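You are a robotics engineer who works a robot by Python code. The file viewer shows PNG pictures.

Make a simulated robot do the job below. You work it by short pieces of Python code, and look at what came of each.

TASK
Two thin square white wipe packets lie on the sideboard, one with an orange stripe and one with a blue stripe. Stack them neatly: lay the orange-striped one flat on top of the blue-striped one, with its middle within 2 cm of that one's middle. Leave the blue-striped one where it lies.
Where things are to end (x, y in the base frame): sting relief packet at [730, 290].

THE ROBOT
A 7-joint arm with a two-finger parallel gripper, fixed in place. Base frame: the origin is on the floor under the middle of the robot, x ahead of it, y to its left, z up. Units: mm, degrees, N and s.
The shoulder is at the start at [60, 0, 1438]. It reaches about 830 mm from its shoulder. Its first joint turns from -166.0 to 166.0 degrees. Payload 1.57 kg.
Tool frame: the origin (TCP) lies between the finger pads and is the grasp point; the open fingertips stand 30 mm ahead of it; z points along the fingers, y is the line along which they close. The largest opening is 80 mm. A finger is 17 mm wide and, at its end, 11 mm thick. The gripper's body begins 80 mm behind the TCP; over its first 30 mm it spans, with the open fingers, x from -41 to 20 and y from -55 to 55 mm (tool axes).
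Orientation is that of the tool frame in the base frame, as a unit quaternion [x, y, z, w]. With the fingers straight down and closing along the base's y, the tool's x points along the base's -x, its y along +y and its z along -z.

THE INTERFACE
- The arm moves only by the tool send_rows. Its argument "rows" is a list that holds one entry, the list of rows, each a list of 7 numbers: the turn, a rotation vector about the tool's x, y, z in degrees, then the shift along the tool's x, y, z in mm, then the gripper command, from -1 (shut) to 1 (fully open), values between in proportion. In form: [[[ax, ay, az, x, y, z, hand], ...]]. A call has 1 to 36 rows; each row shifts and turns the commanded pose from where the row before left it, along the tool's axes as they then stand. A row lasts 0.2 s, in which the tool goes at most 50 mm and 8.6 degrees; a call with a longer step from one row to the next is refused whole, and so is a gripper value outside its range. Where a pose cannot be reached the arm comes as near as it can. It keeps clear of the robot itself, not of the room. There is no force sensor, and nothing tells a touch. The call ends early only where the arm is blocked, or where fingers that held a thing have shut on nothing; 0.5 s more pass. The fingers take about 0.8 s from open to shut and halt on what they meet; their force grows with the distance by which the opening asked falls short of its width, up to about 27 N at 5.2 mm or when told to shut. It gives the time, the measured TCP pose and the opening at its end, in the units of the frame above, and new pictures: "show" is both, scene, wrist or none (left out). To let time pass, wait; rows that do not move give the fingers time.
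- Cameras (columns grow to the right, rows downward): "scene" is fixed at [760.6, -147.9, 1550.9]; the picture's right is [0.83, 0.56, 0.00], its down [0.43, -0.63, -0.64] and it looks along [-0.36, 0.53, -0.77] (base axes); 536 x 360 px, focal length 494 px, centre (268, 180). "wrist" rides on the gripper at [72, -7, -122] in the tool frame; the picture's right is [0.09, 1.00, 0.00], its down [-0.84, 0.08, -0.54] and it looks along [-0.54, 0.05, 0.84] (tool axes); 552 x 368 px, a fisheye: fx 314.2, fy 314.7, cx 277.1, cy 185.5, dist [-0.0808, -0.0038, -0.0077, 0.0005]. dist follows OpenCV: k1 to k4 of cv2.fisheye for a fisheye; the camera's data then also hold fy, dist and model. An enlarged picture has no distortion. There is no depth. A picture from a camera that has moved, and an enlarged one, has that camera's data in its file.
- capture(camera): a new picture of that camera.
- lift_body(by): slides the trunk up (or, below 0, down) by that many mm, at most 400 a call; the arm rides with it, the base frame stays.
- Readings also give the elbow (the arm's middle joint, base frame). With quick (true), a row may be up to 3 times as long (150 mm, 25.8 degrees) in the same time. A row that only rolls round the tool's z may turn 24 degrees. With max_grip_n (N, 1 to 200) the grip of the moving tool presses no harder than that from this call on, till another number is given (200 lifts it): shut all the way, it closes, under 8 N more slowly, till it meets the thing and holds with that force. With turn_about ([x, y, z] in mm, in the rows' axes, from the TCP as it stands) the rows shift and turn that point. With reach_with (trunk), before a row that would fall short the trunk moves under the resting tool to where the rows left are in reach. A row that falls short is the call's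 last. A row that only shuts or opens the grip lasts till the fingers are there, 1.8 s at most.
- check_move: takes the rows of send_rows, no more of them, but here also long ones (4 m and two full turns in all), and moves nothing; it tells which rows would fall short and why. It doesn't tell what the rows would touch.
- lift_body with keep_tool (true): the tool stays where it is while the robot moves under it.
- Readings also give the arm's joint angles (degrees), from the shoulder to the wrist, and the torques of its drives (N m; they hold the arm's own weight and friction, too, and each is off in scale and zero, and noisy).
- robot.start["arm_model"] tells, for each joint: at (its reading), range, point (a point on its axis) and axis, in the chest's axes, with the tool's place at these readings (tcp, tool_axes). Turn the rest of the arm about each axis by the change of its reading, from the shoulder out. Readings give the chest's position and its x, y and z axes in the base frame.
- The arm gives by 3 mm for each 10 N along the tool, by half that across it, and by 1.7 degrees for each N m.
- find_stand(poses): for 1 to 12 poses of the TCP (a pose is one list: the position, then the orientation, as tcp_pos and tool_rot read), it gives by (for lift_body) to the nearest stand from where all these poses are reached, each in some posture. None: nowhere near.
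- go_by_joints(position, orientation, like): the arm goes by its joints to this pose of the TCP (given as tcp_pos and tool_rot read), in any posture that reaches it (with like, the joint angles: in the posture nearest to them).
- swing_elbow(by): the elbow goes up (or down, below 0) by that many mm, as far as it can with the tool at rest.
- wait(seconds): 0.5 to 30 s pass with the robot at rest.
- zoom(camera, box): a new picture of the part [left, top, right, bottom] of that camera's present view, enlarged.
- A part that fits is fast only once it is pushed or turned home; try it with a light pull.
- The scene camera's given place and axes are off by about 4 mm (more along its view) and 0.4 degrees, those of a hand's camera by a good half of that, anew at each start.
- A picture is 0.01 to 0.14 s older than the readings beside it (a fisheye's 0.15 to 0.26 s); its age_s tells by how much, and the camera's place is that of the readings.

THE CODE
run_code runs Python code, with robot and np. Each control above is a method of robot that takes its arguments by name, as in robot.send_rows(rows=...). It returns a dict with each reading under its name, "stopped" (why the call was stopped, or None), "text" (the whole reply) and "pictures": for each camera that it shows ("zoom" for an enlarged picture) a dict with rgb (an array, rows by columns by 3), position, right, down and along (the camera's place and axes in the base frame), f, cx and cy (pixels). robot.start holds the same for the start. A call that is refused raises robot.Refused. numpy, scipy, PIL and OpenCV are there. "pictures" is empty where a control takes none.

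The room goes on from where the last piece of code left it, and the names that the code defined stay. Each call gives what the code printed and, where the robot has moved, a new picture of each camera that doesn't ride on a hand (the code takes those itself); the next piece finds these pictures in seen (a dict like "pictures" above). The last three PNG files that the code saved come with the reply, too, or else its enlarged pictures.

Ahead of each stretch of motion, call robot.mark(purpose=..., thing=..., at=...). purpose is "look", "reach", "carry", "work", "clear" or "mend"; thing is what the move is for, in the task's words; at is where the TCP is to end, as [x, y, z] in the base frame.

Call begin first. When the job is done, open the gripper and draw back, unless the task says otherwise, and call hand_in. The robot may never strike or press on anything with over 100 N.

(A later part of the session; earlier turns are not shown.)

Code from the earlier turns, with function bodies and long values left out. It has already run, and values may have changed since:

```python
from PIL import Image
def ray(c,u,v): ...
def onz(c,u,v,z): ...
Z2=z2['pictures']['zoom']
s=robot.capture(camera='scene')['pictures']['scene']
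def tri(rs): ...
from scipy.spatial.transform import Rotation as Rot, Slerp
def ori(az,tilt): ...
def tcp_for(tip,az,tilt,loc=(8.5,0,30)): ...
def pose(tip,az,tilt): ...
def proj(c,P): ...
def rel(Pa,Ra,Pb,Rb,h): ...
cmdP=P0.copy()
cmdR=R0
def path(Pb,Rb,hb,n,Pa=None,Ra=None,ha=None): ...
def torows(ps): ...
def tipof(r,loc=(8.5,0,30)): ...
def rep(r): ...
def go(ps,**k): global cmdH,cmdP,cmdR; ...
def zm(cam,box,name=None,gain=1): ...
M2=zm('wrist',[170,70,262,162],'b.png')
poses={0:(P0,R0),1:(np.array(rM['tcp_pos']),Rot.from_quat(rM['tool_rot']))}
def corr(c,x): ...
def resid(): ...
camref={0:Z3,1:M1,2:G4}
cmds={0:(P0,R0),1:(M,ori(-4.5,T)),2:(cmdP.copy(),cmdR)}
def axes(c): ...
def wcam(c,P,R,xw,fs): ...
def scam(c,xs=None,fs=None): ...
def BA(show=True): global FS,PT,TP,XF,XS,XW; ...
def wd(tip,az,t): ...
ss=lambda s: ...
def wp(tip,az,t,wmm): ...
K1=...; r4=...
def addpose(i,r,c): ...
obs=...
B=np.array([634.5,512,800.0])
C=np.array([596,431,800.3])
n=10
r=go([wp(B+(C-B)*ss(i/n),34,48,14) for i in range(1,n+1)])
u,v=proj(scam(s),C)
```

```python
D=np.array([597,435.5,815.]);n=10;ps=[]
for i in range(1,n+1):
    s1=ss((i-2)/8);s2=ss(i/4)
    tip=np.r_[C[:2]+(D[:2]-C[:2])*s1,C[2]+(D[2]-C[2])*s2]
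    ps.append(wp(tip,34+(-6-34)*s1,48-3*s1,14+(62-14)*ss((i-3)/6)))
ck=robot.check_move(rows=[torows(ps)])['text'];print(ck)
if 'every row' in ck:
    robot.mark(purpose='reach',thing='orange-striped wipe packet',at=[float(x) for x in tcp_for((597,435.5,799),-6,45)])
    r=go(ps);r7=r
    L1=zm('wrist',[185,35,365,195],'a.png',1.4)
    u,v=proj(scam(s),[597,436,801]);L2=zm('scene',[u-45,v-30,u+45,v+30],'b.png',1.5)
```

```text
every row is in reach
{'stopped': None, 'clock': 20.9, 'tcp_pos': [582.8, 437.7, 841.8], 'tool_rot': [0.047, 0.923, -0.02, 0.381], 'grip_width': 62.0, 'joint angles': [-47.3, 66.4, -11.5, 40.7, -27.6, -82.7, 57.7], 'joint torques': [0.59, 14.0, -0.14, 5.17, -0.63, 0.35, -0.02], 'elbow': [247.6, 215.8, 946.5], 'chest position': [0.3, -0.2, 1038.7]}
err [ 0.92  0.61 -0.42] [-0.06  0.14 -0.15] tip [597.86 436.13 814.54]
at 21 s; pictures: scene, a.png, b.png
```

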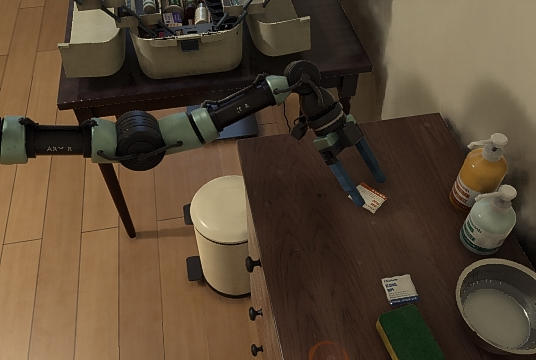

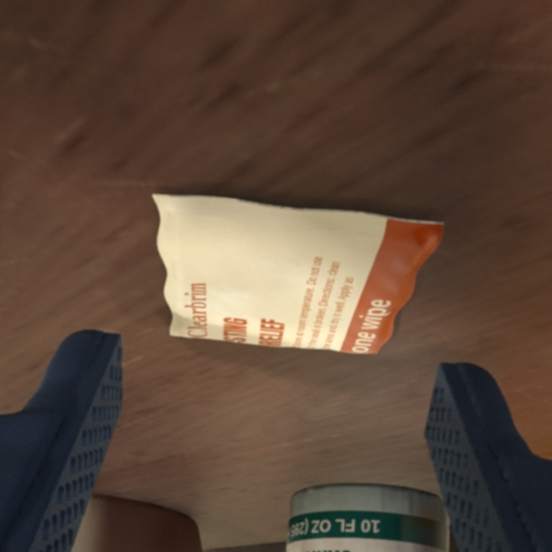

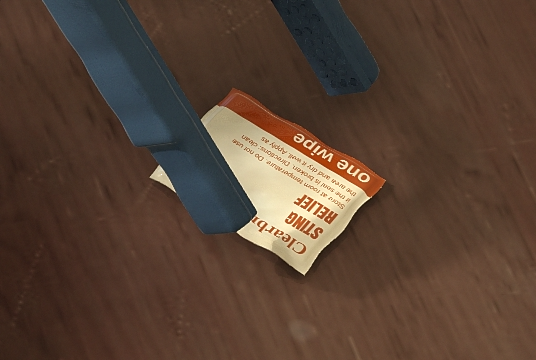

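```python
addpose(4,r7,L1)
for i,(a,b) in enumerate(zip([(233,87),(386,180),(304,275),(149,176)],[(444,223),(377,354),(169,335),(152,194)])):
    obs+=[('s',L2,4,f'op{i}',a),('w',L1,4,f'op{i}',b)]
obs+=[('w',L1,4,(1,-1,62),(121,334)),('w',L1,4,(1,1,62),(441,363)),('s',L2,4,(1,1,62),(329,96)),('s',L2,4,(-1,-1,62),(257,212))]
BA(False)
Q=np.array([PT[f'op{i}'] for i in range(4)]);e1=Q[1]-Q[0]+Q[2]-Q[3];OC=Q.mean(0);AZn=np.degrees(np.arctan2(e1[1],e1[0]));print(Q.round(1),OC,AZn,PT['k0'],PT['k1'])
c=wcam(M2,*TP[1],XW,FS[1]);BC=np.mean([PT[f'b{i}'] for i in range(4)],0);print(BC)
for uv in[(70,244),(170,280),(275,316)]:
    q=onz(c,*uv,800)-BC;print('sponge',q@[.707,-.707,0],q@[.707,.707,0])
for uv in[(160,322),(320,267)]:
    q=onz(scam(Z2),*uv,831)-BC;print('sponge top',q@[.707,-.707,0],q@[.707,.707,0])
```

```text
cost 19.429950104859177 238 [ 0.72  2.59 -2.15 -0.35  0.18  0.18] [ 0.73  1.5  -2.06 -0.06  0.02 -0.13] [-0.34  0.8   0.01] [-0.0016 -0.0007]
0 true-meas [ 0.3  -0.38  0.22 -0.01  0.09  0.  ] true-cam [ 0.22  0.72 -0.26] true-cmd [ 0.3  -0.38  0.22] tip [417.9 -49.1 989. ]
1 true-meas [-0.19 -0.37  0.05  0.   -0.12  0.06] true-cam [ 0.08  0.04 -0.18] true-cmd [ 0.61 -0.27 -0.45] tip [519.2 363.6 926.5]
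2 true-meas [ 0.22  0.26 -0.67 -0.03  0.01 -0.07] true-cam [-0.22 -0.58  1.06] true-cmd [-1.48  0.99 -1.76] tip [557.6 475.4 822.3]
3 true-meas [-1.   -0.04  0.94 -0.01 -0.01 -0.03] true-cam [1.53 0.26 0.83] true-cmd [0.46 0.24 0.95] tip [634.9 512.1 803.7]
4 true-meas [-0.77  0.59 -0.77 -0.02 -0.07 -0.06] true-cam [-0.39 -0.32 -1.1 ] true-cmd [ 0.15  1.2  -1.2 ] tip [597.1 436.7 813.8]
[[570.1 464.2 801.4]
 [628.7 457.2 801.4]
 [623.6 408.4 801.3]
 [564.8 415.7 801.5]] [596.78972893 436.38520143 801.38134936] -6.936965828528667 [517.82573375 390.11478961 799.09735447] [649.93663846 301.44463073 799.24060488]
[730.74183628 291.76856545 800.87204889]
sponge 47.877810338606544 -57.07526139846072
sponge 44.379732433415356 -31.84778751632541
sponge 39.553073444146186 -3.8975496703293393
sponge top 46.307023141405956 -54.41531822015927
sponge top 39.60496550272936 -7.962676423826346
at 21 s; pictures: none, as the robot has not moved
```

```python
E=np.array([596.6,435.7,798.3]);n=5
ps=[wp(D+(E-D)*ss(i/n),-6-0.8*ss(i/n),45,62) for i in range(1,n+1)]
r=go(ps);r8=r
N0=zm('wrist',[185,55,365,215],'a.png',1.4)
ps=[wp(E,-6.8,45,w_) for w_ in (57,52,48.8,45.6,42.4)]
r=go(ps,max_grip_n=8);r9=r
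N1=zm('wrist',[185,55,365,215],'b.png',1.4)
u,v=proj(scam(s),[597,436,801]);N2=zm('scene',[u-45,v-30,u+45,v+30],'c.png',1.5)
```

```text
{'stopped': None, 'clock': 22.1, 'tcp_pos': [581.8, 438.1, 826.8], 'tool_rot': [0.056, 0.922, -0.023, 0.383], 'grip_width': 61.6, 'joint angles': [-47.7, 66.3, -11.7, 37.9, -28.3, -80.9, 60.3], 'joint torques': [0.36, 13.0, 0.0, 3.55, -0.28, 0.54, -0.03], 'elbow': [248.5, 215.8, 944.0], 'chest position': [-0.0, -0.4, 1038.7]}
err [0.3  0.6  1.28] [ 0.08 -0.11  0.12] tip [596.95 436.27 799.61]
{'stopped': None, 'clock': 24.2, 'tcp_pos': [581.4, 438.4, 826.7], 'tool_rot': [0.055, 0.921, -0.024, 0.384], 'grip_width': 41.1, 'joint angles': [-47.7, 66.0, -11.8, 38.3, -28.4, -81.0, 60.4], 'joint torques': [0.35, 11.58, -0.06, 3.86, -0.09, 0.17, -0.02], 'elbow': [249.1, 217.5, 942.6], 'chest position': [-0.0, -0.4, 1038.7]}
err [-0.1   0.9   1.18] [ 0.14 -0.27 -0.02] tip [596.62 436.51 799.55]
at 25 s; pictures: scene, a.png, b.png, c.png
```

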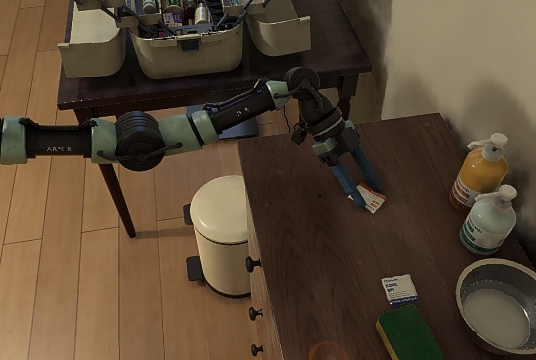

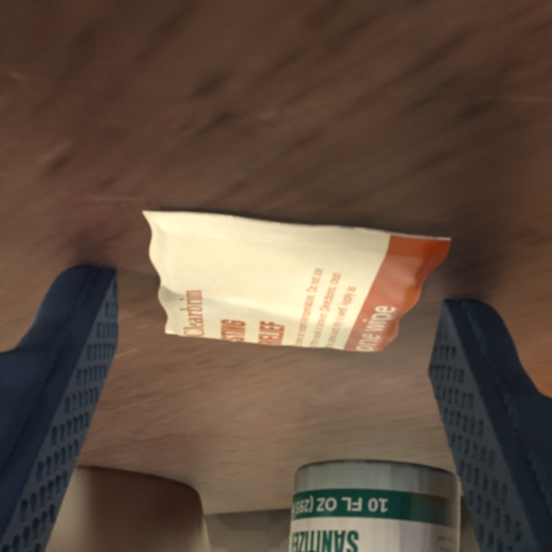

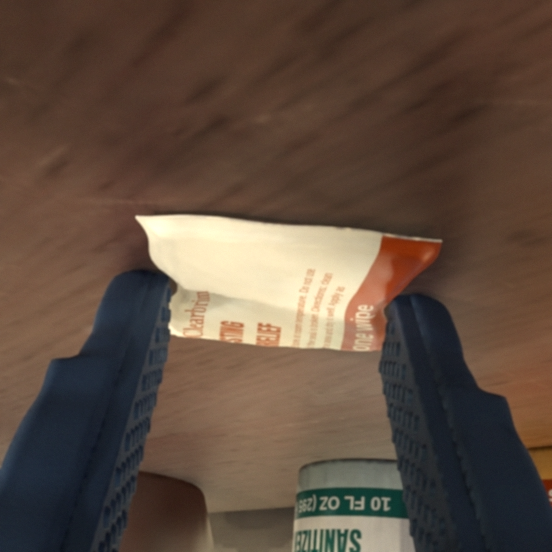

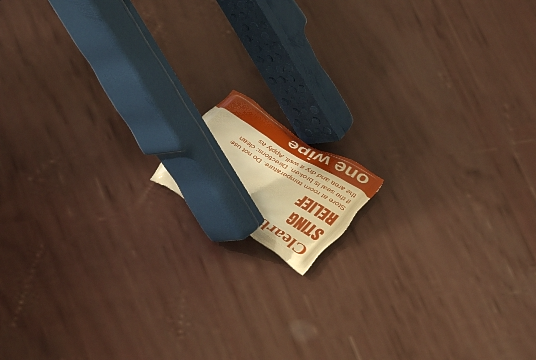

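```python
PL=np.array([BC[0]-2.6,BC[1]+2.2,804.0]);AZP=44
robot.mark(purpose='carry',thing='orange-striped wipe packet',at=[float(x) for x in tcp_for(PL,AZP,45)])
F=E+[3,-3,32];n=6
ps=[wp(E+np.r_[(F-E)[:2]*ss((i-2)/4),(F-E)[2]*ss(i/n)],-6.8,45,42.4) for i in range(1,n+1)]
r=go(ps);r10=r
N3=zm('wrist',[185,55,365,215],'b.png',1.4)
u,v=proj(scam(s),F-[0,0,10]);N4=zm('scene',[u-45,v-30,u+45,v+30],'c.png',1.5)
```

```text
{'stopped': None, 'clock': 26.2, 'tcp_pos': [586.1, 434.5, 855.8], 'tool_rot': [0.056, 0.922, -0.023, 0.383], 'grip_width': 41.1, 'joint angles': [-47.2, 68.3, -11.3, 39.8, -27.8, -83.7, 57.6], 'joint torques': [0.46, 14.68, -0.17, 5.16, -0.6, 0.39, -0.04], 'elbow': [252.8, 213.3, 951.6], 'chest position': [0.3, -0.2, 1038.7]}
err [ 1.6  -0.   -1.72] [ 0.08 -0.11  0.12] tip [601.25 432.67 828.61]
at 27 s; pictures: scene, b.png, c.png
```

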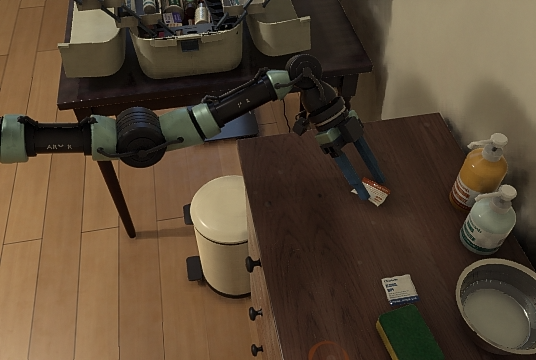

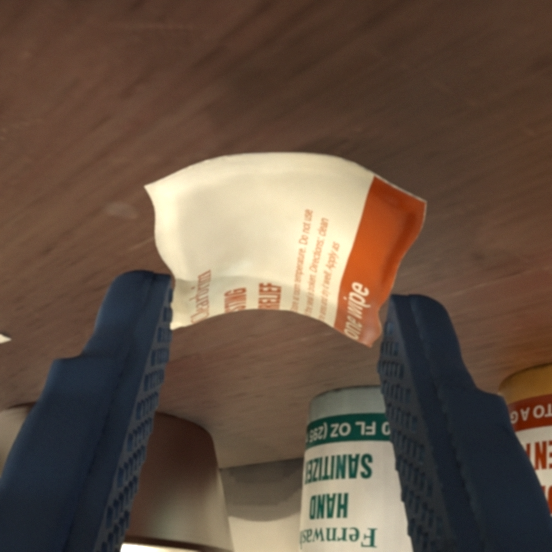

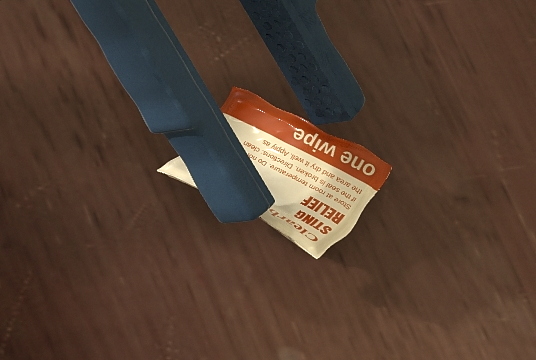

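```python
G=np.array([PL[0],PL[1],821.]);n=15;ps=[]
for i in range(1,n+1):
    s1=ss(i/14)
    tip=np.r_[F[:2]+(G-F)[:2]*s1,F[2]+(G[2]-F[2])*ss((i-9)/6)+4*np.sin(np.pi*i/n)]
    ps.append(wp(tip,-6.8+(AZP+6.8)*s1,45,42.4))
ck=robot.check_move(rows=[torows(ps)])['text'];print(ck)
if 'every row' in ck:
    r=go(ps,show='wrist');r11=r;Image.fromarray(r['pictures']['wrist']['rgb']).save('w.png')
    Q1=zm('wrist',[160,25,360,205],'b.png',1.4)
    Q2=zm('scene',[355,255,445,315],'c.png',1.5)
```

```text
every row is in reach
{'stopped': None, 'clock': 34.3, 'tcp_pos': [716.5, 284.1, 845.9], 'tool_rot': [-0.345, 0.857, 0.143, 0.354], 'grip_width': 41.1, 'joint angles': [-17.3, 62.3, -1.3, 49.1, 20.1, -70.5, -25.2], 'joint torques': [0.63, 14.86, -0.03, 5.05, 0.26, 0.78, -0.05], 'elbow': [325.6, 80.1, 926.7], 'chest position': [0.3, -0.2, 1038.7]}
err [-0.71  0.69 -2.32] [0.05 0.09 0.12] tip [727.41 294.62 818.65]
at 35 s; pictures: scene, w.png, b.png, c.png
```

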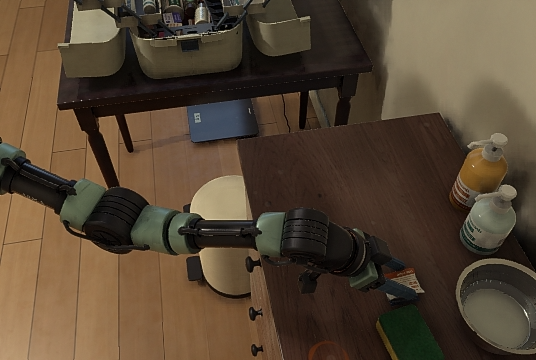

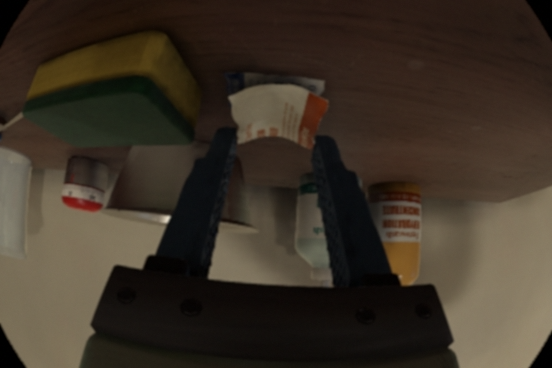

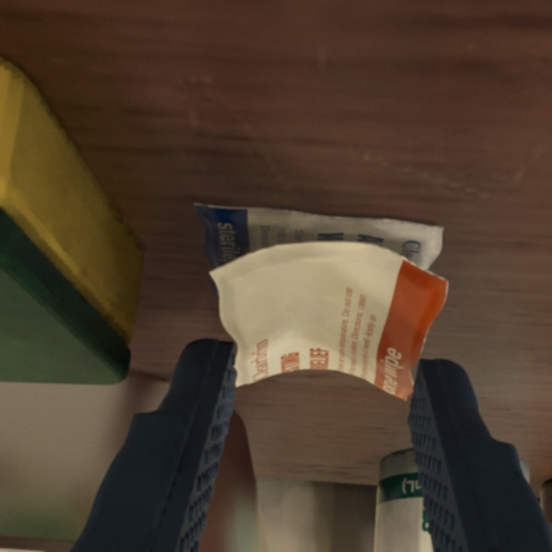

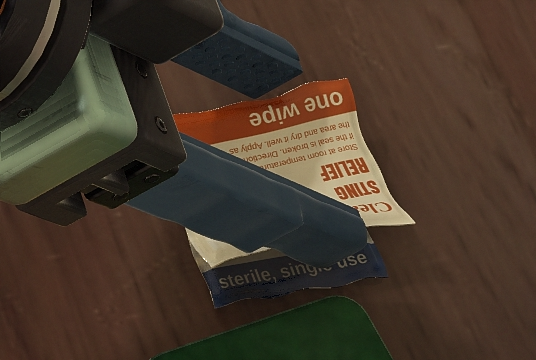

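```python
addpose(5,r11,Q1)
obs+=[('w',Q1,5,'b3',(193,203)),('w',Q1,5,'b0',(443,227)),('w',Q1,5,(1,-1,41.1),(236,343)),('w',Q1,5,(1,1,41.1),(420,359)),('s',Q2,5,(1,1,41.1),(259,97)),('s',Q2,5,(-1,1,41.1),(303,72))]
BA(False)
c=wcam(Q1,*TP[5],XW,FS[1]);BC=np.mean([PT[f'b{i}'] for i in range(4)],0);print(BC)
U=np.array([[.7071,.7071,0],[.7071,-.7071,0],[0,0,1]])
for a,b in[((407,400),(347,79)),((236,386),(416,223)),((209,272),(215,268))]:
    p,e=tri([ray(c,*a),ray(scam(Q2),*b)]);print((U@(p-BC)).round(1),e)
print('tip',U@(TP[5][0]+TP[5][1].apply([8.5,0,30])-BC))
for uv in[(144,245),(80,155),(25,75)]: print('sponge',(U@(onz(c,*uv,800.5)-BC)).round(1))
```

```text
cost 25.23033386787567 262 [ 0.52  2.77 -1.86 -0.33  0.19  0.19] [ 0.74  1.5  -2.05 -0.06  0.01 -0.14] [-0.38  0.78  0.  ] [-0.0013 -0.0006]
0 true-meas [ 0.26 -0.24  0.26 -0.01  0.09  0.  ] true-cam [ 0.18  0.87 -0.22] true-cmd [ 0.26 -0.24  0.26] tip [417.9 -48.9 989.1]
1 true-meas [-0.26 -0.4   0.08 -0.   -0.12  0.06] true-cam [ 0.01  0.   -0.15] true-cmd [ 0.54 -0.3  -0.42] tip [519.2 363.6 926.6]
2 true-meas [ 0.12  0.17 -0.59 -0.04  0.01 -0.07] true-cam [-0.33 -0.67  1.14] true-cmd [-1.58  0.9  -1.68] tip [557.5 475.3 822.4]
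3 true-meas [-1.03 -0.06  0.97 -0.01 -0.01 -0.04] true-cam [1.5  0.24 0.85] true-cmd [0.44 0.23 0.98] tip [634.9 512.1 803.7]
4 true-meas [-0.9   0.52 -0.71 -0.02 -0.06 -0.06] true-cam [-0.52 -0.39 -1.03] true-cmd [ 0.02  1.13 -1.13] tip [597.  436.6 813.8]
5 true-meas [ 0.58  0.45 -0.    0.03 -0.04 -0.08] true-cam [ 0.18 -0.3  -0.46] true-cmd [-0.13  1.14 -2.32] tip [728.  295.1 818.7]
res s 5 (1, 1, 41.1) [-2.   0.9]
[730.48130979 291.72121253 801.05095505]
[ 28.2 -26.3  18.8] [0.3, 0.3]
[30.4 19.1 17.9] [0.1, 0.1]
[-26.8  20.   15.1] [0.2, 0.2]
tip [ 0.62683051 -4.10644603 17.61149471]
sponge [-6.3 38.2 -0.6]
sponge [-36.5  43.6  -0.6]
sponge [-55.3  46.6  -0.6]
at 35 s; pictures: none, as the robot has not moved
```

```python
Hh=np.array([G[0]-0.3,G[1]-0.9,807.3]);n=5
ps=[wp(G+(Hh-G)*ss(i/n),AZP,45,42.4) for i in range(1,n+1)]
r=go(ps)
robot.mark(purpose='clear',thing='orange-striped wipe packet',at=[float(x) for x in tcp_for(Hh+[-50,-30,110],AZP,45)])
r=go([wp(Hh,AZP,45,w_) for w_ in (46,49.5,53)]);r12=r
Q3=zm('wrist',[160,25,360,205],'b.png',1.4)
Q4=zm('scene',[355,255,445,315],'c.png',1.5)
```

```text
{'stopped': None, 'clock': 40.3, 'tcp_pos': [718.9, 283.6, 834.7], 'tool_rot': [-0.344, 0.858, 0.142, 0.354], 'grip_width': 41.1, 'joint angles': [-17.2, 61.3, -1.2, 48.5, 20.3, -69.0, -25.8], 'joint torques': [0.26, 14.65, -0.2, 5.01, 0.28, 0.74, -0.08], 'elbow': [324.4, 82.9, 922.0], 'chest position': [0.3, -0.2, 1038.7]}
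err [1.99 1.09 0.18] [0.21 0.16 0.22] tip [729.84 294.05 807.43]
{'stopped': None, 'clock': 41.2, 'tcp_pos': [718.9, 283.7, 834.8], 'tool_rot': [-0.344, 0.858, 0.142, 0.354], 'grip_width': 52.7, 'joint angles': [-17.2, 61.3, -1.2, 48.5, 20.3, -69.0, -25.8], 'joint torques': [0.38, 14.38, 0.13, 5.27, 0.25, 0.69, -0.04], 'elbow': [324.4, 82.9, 922.0], 'chest position': [0.3, -0.2, 1038.7]}
err [1.99 1.19 0.28] [0.21 0.16 0.22] tip [729.84 294.15 807.53]
at 41 s; pictures: scene, b.png, c.png
```

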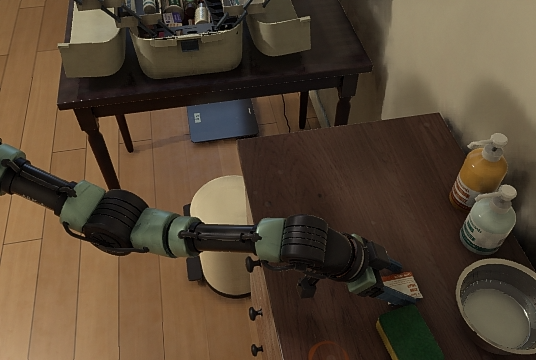

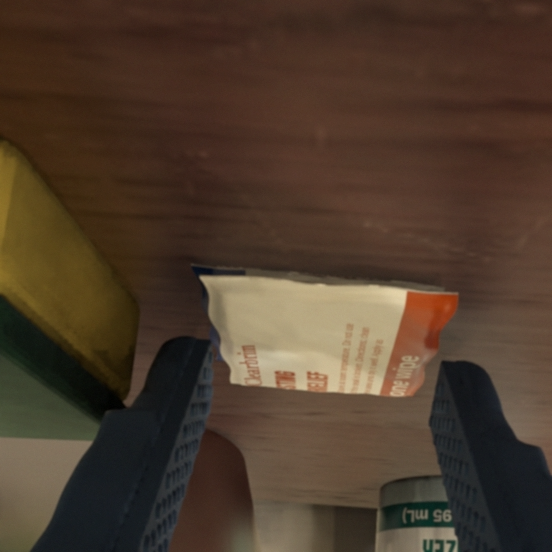

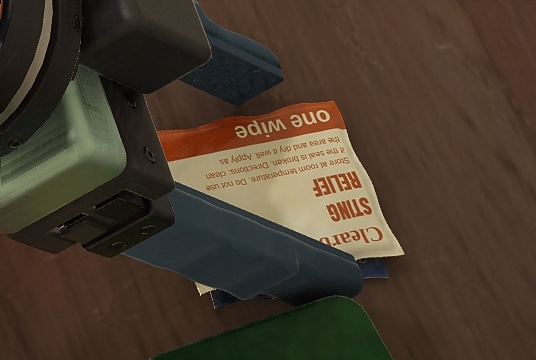

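```python
Kk=Hh+[-60,-10,115];n=10;ps=[]
for i in range(1,n+1):
    tip=np.r_[Hh[:2]+(Kk-Hh)[:2]*ss((i-2)/8),Hh[2]+(Kk[2]-Hh[2])*ss(i/n)]
    ps.append(wp(tip,AZP,45,53+27*ss((i-4)/5)))
ck=robot.check_move(rows=[torows(ps)])['text'];print(ck)
if 'every row' in ck:
    robot.mark(purpose='clear',thing='orange-striped wipe packet',at=[float(x) for x in ps[-1][0]])
    r=go(ps,show='wrist');Image.fromarray(r['pictures']['wrist']['rgb']).save('w.png')
    Q5=zm('scene',[355,260,445,320],'c.png',1.5)
```

```text
every row is in reach
{'stopped': None, 'clock': 43.8, 'tcp_pos': [658.1, 271.5, 948.8], 'tool_rot': [-0.347, 0.858, 0.141, 0.352], 'grip_width': 77.7, 'joint angles': [-17.3, 60.9, -2.1, 74.1, 19.0, -92.7, -16.7], 'joint torques': [0.79, 12.68, 0.29, 4.52, 0.22, 0.63, 0.01], 'elbow': [323.6, 84.8, 917.4], 'chest position': [0.3, -0.2, 1038.7]}
err [ 1.19 -1.01 -0.72] [ 0.11  0.44 -0.08] tip [668.93 281.87 921.46]
at 44 s; pictures: scene, w.png, c.png
```

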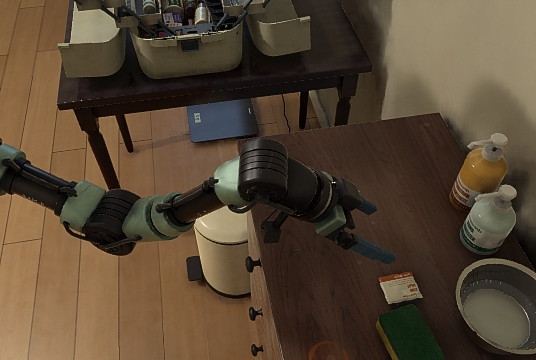

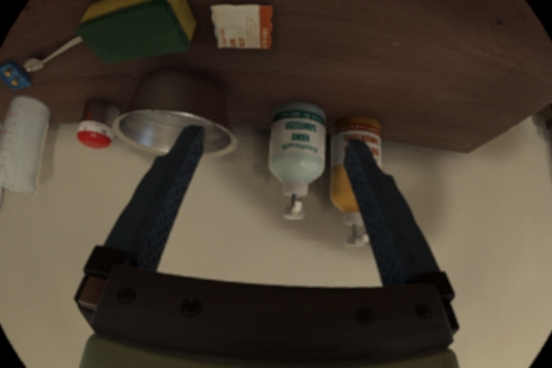

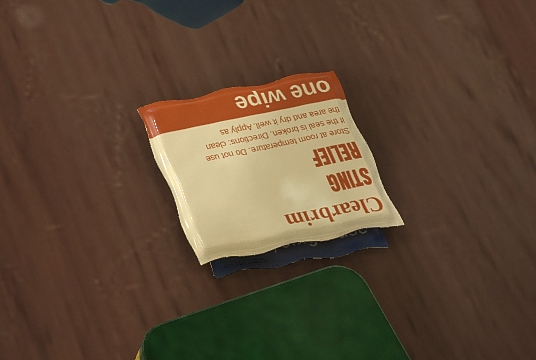

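```python
Q=np.array([onz(scam(Q5),*p,804.8) for p in[(137,107),(335,71),(405,225),(199,265)]])
print(Q.mean(0).round(1),BC.round(1),np.linalg.norm((Q.mean(0)-BC)[:2]).round(1),np.linalg.norm(Q-np.roll(Q,1,0),axis=1).round(1))
Q6=zm('wrist',[200,0,285,65],'a.png',1.4)
```

```text
[728.2 293.3 804.8] [730.5 291.7 801.1] 2.8 [49.1 59.3 48.8 59.7]
at 44 s; pictures: a.png
```

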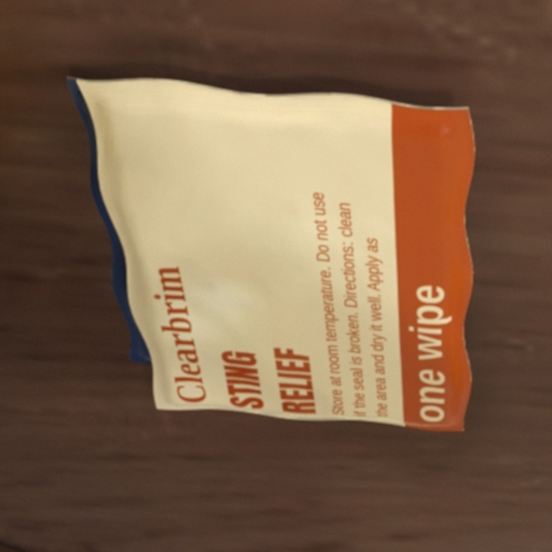

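Request:
hand_in()

```text
Handed in.
```

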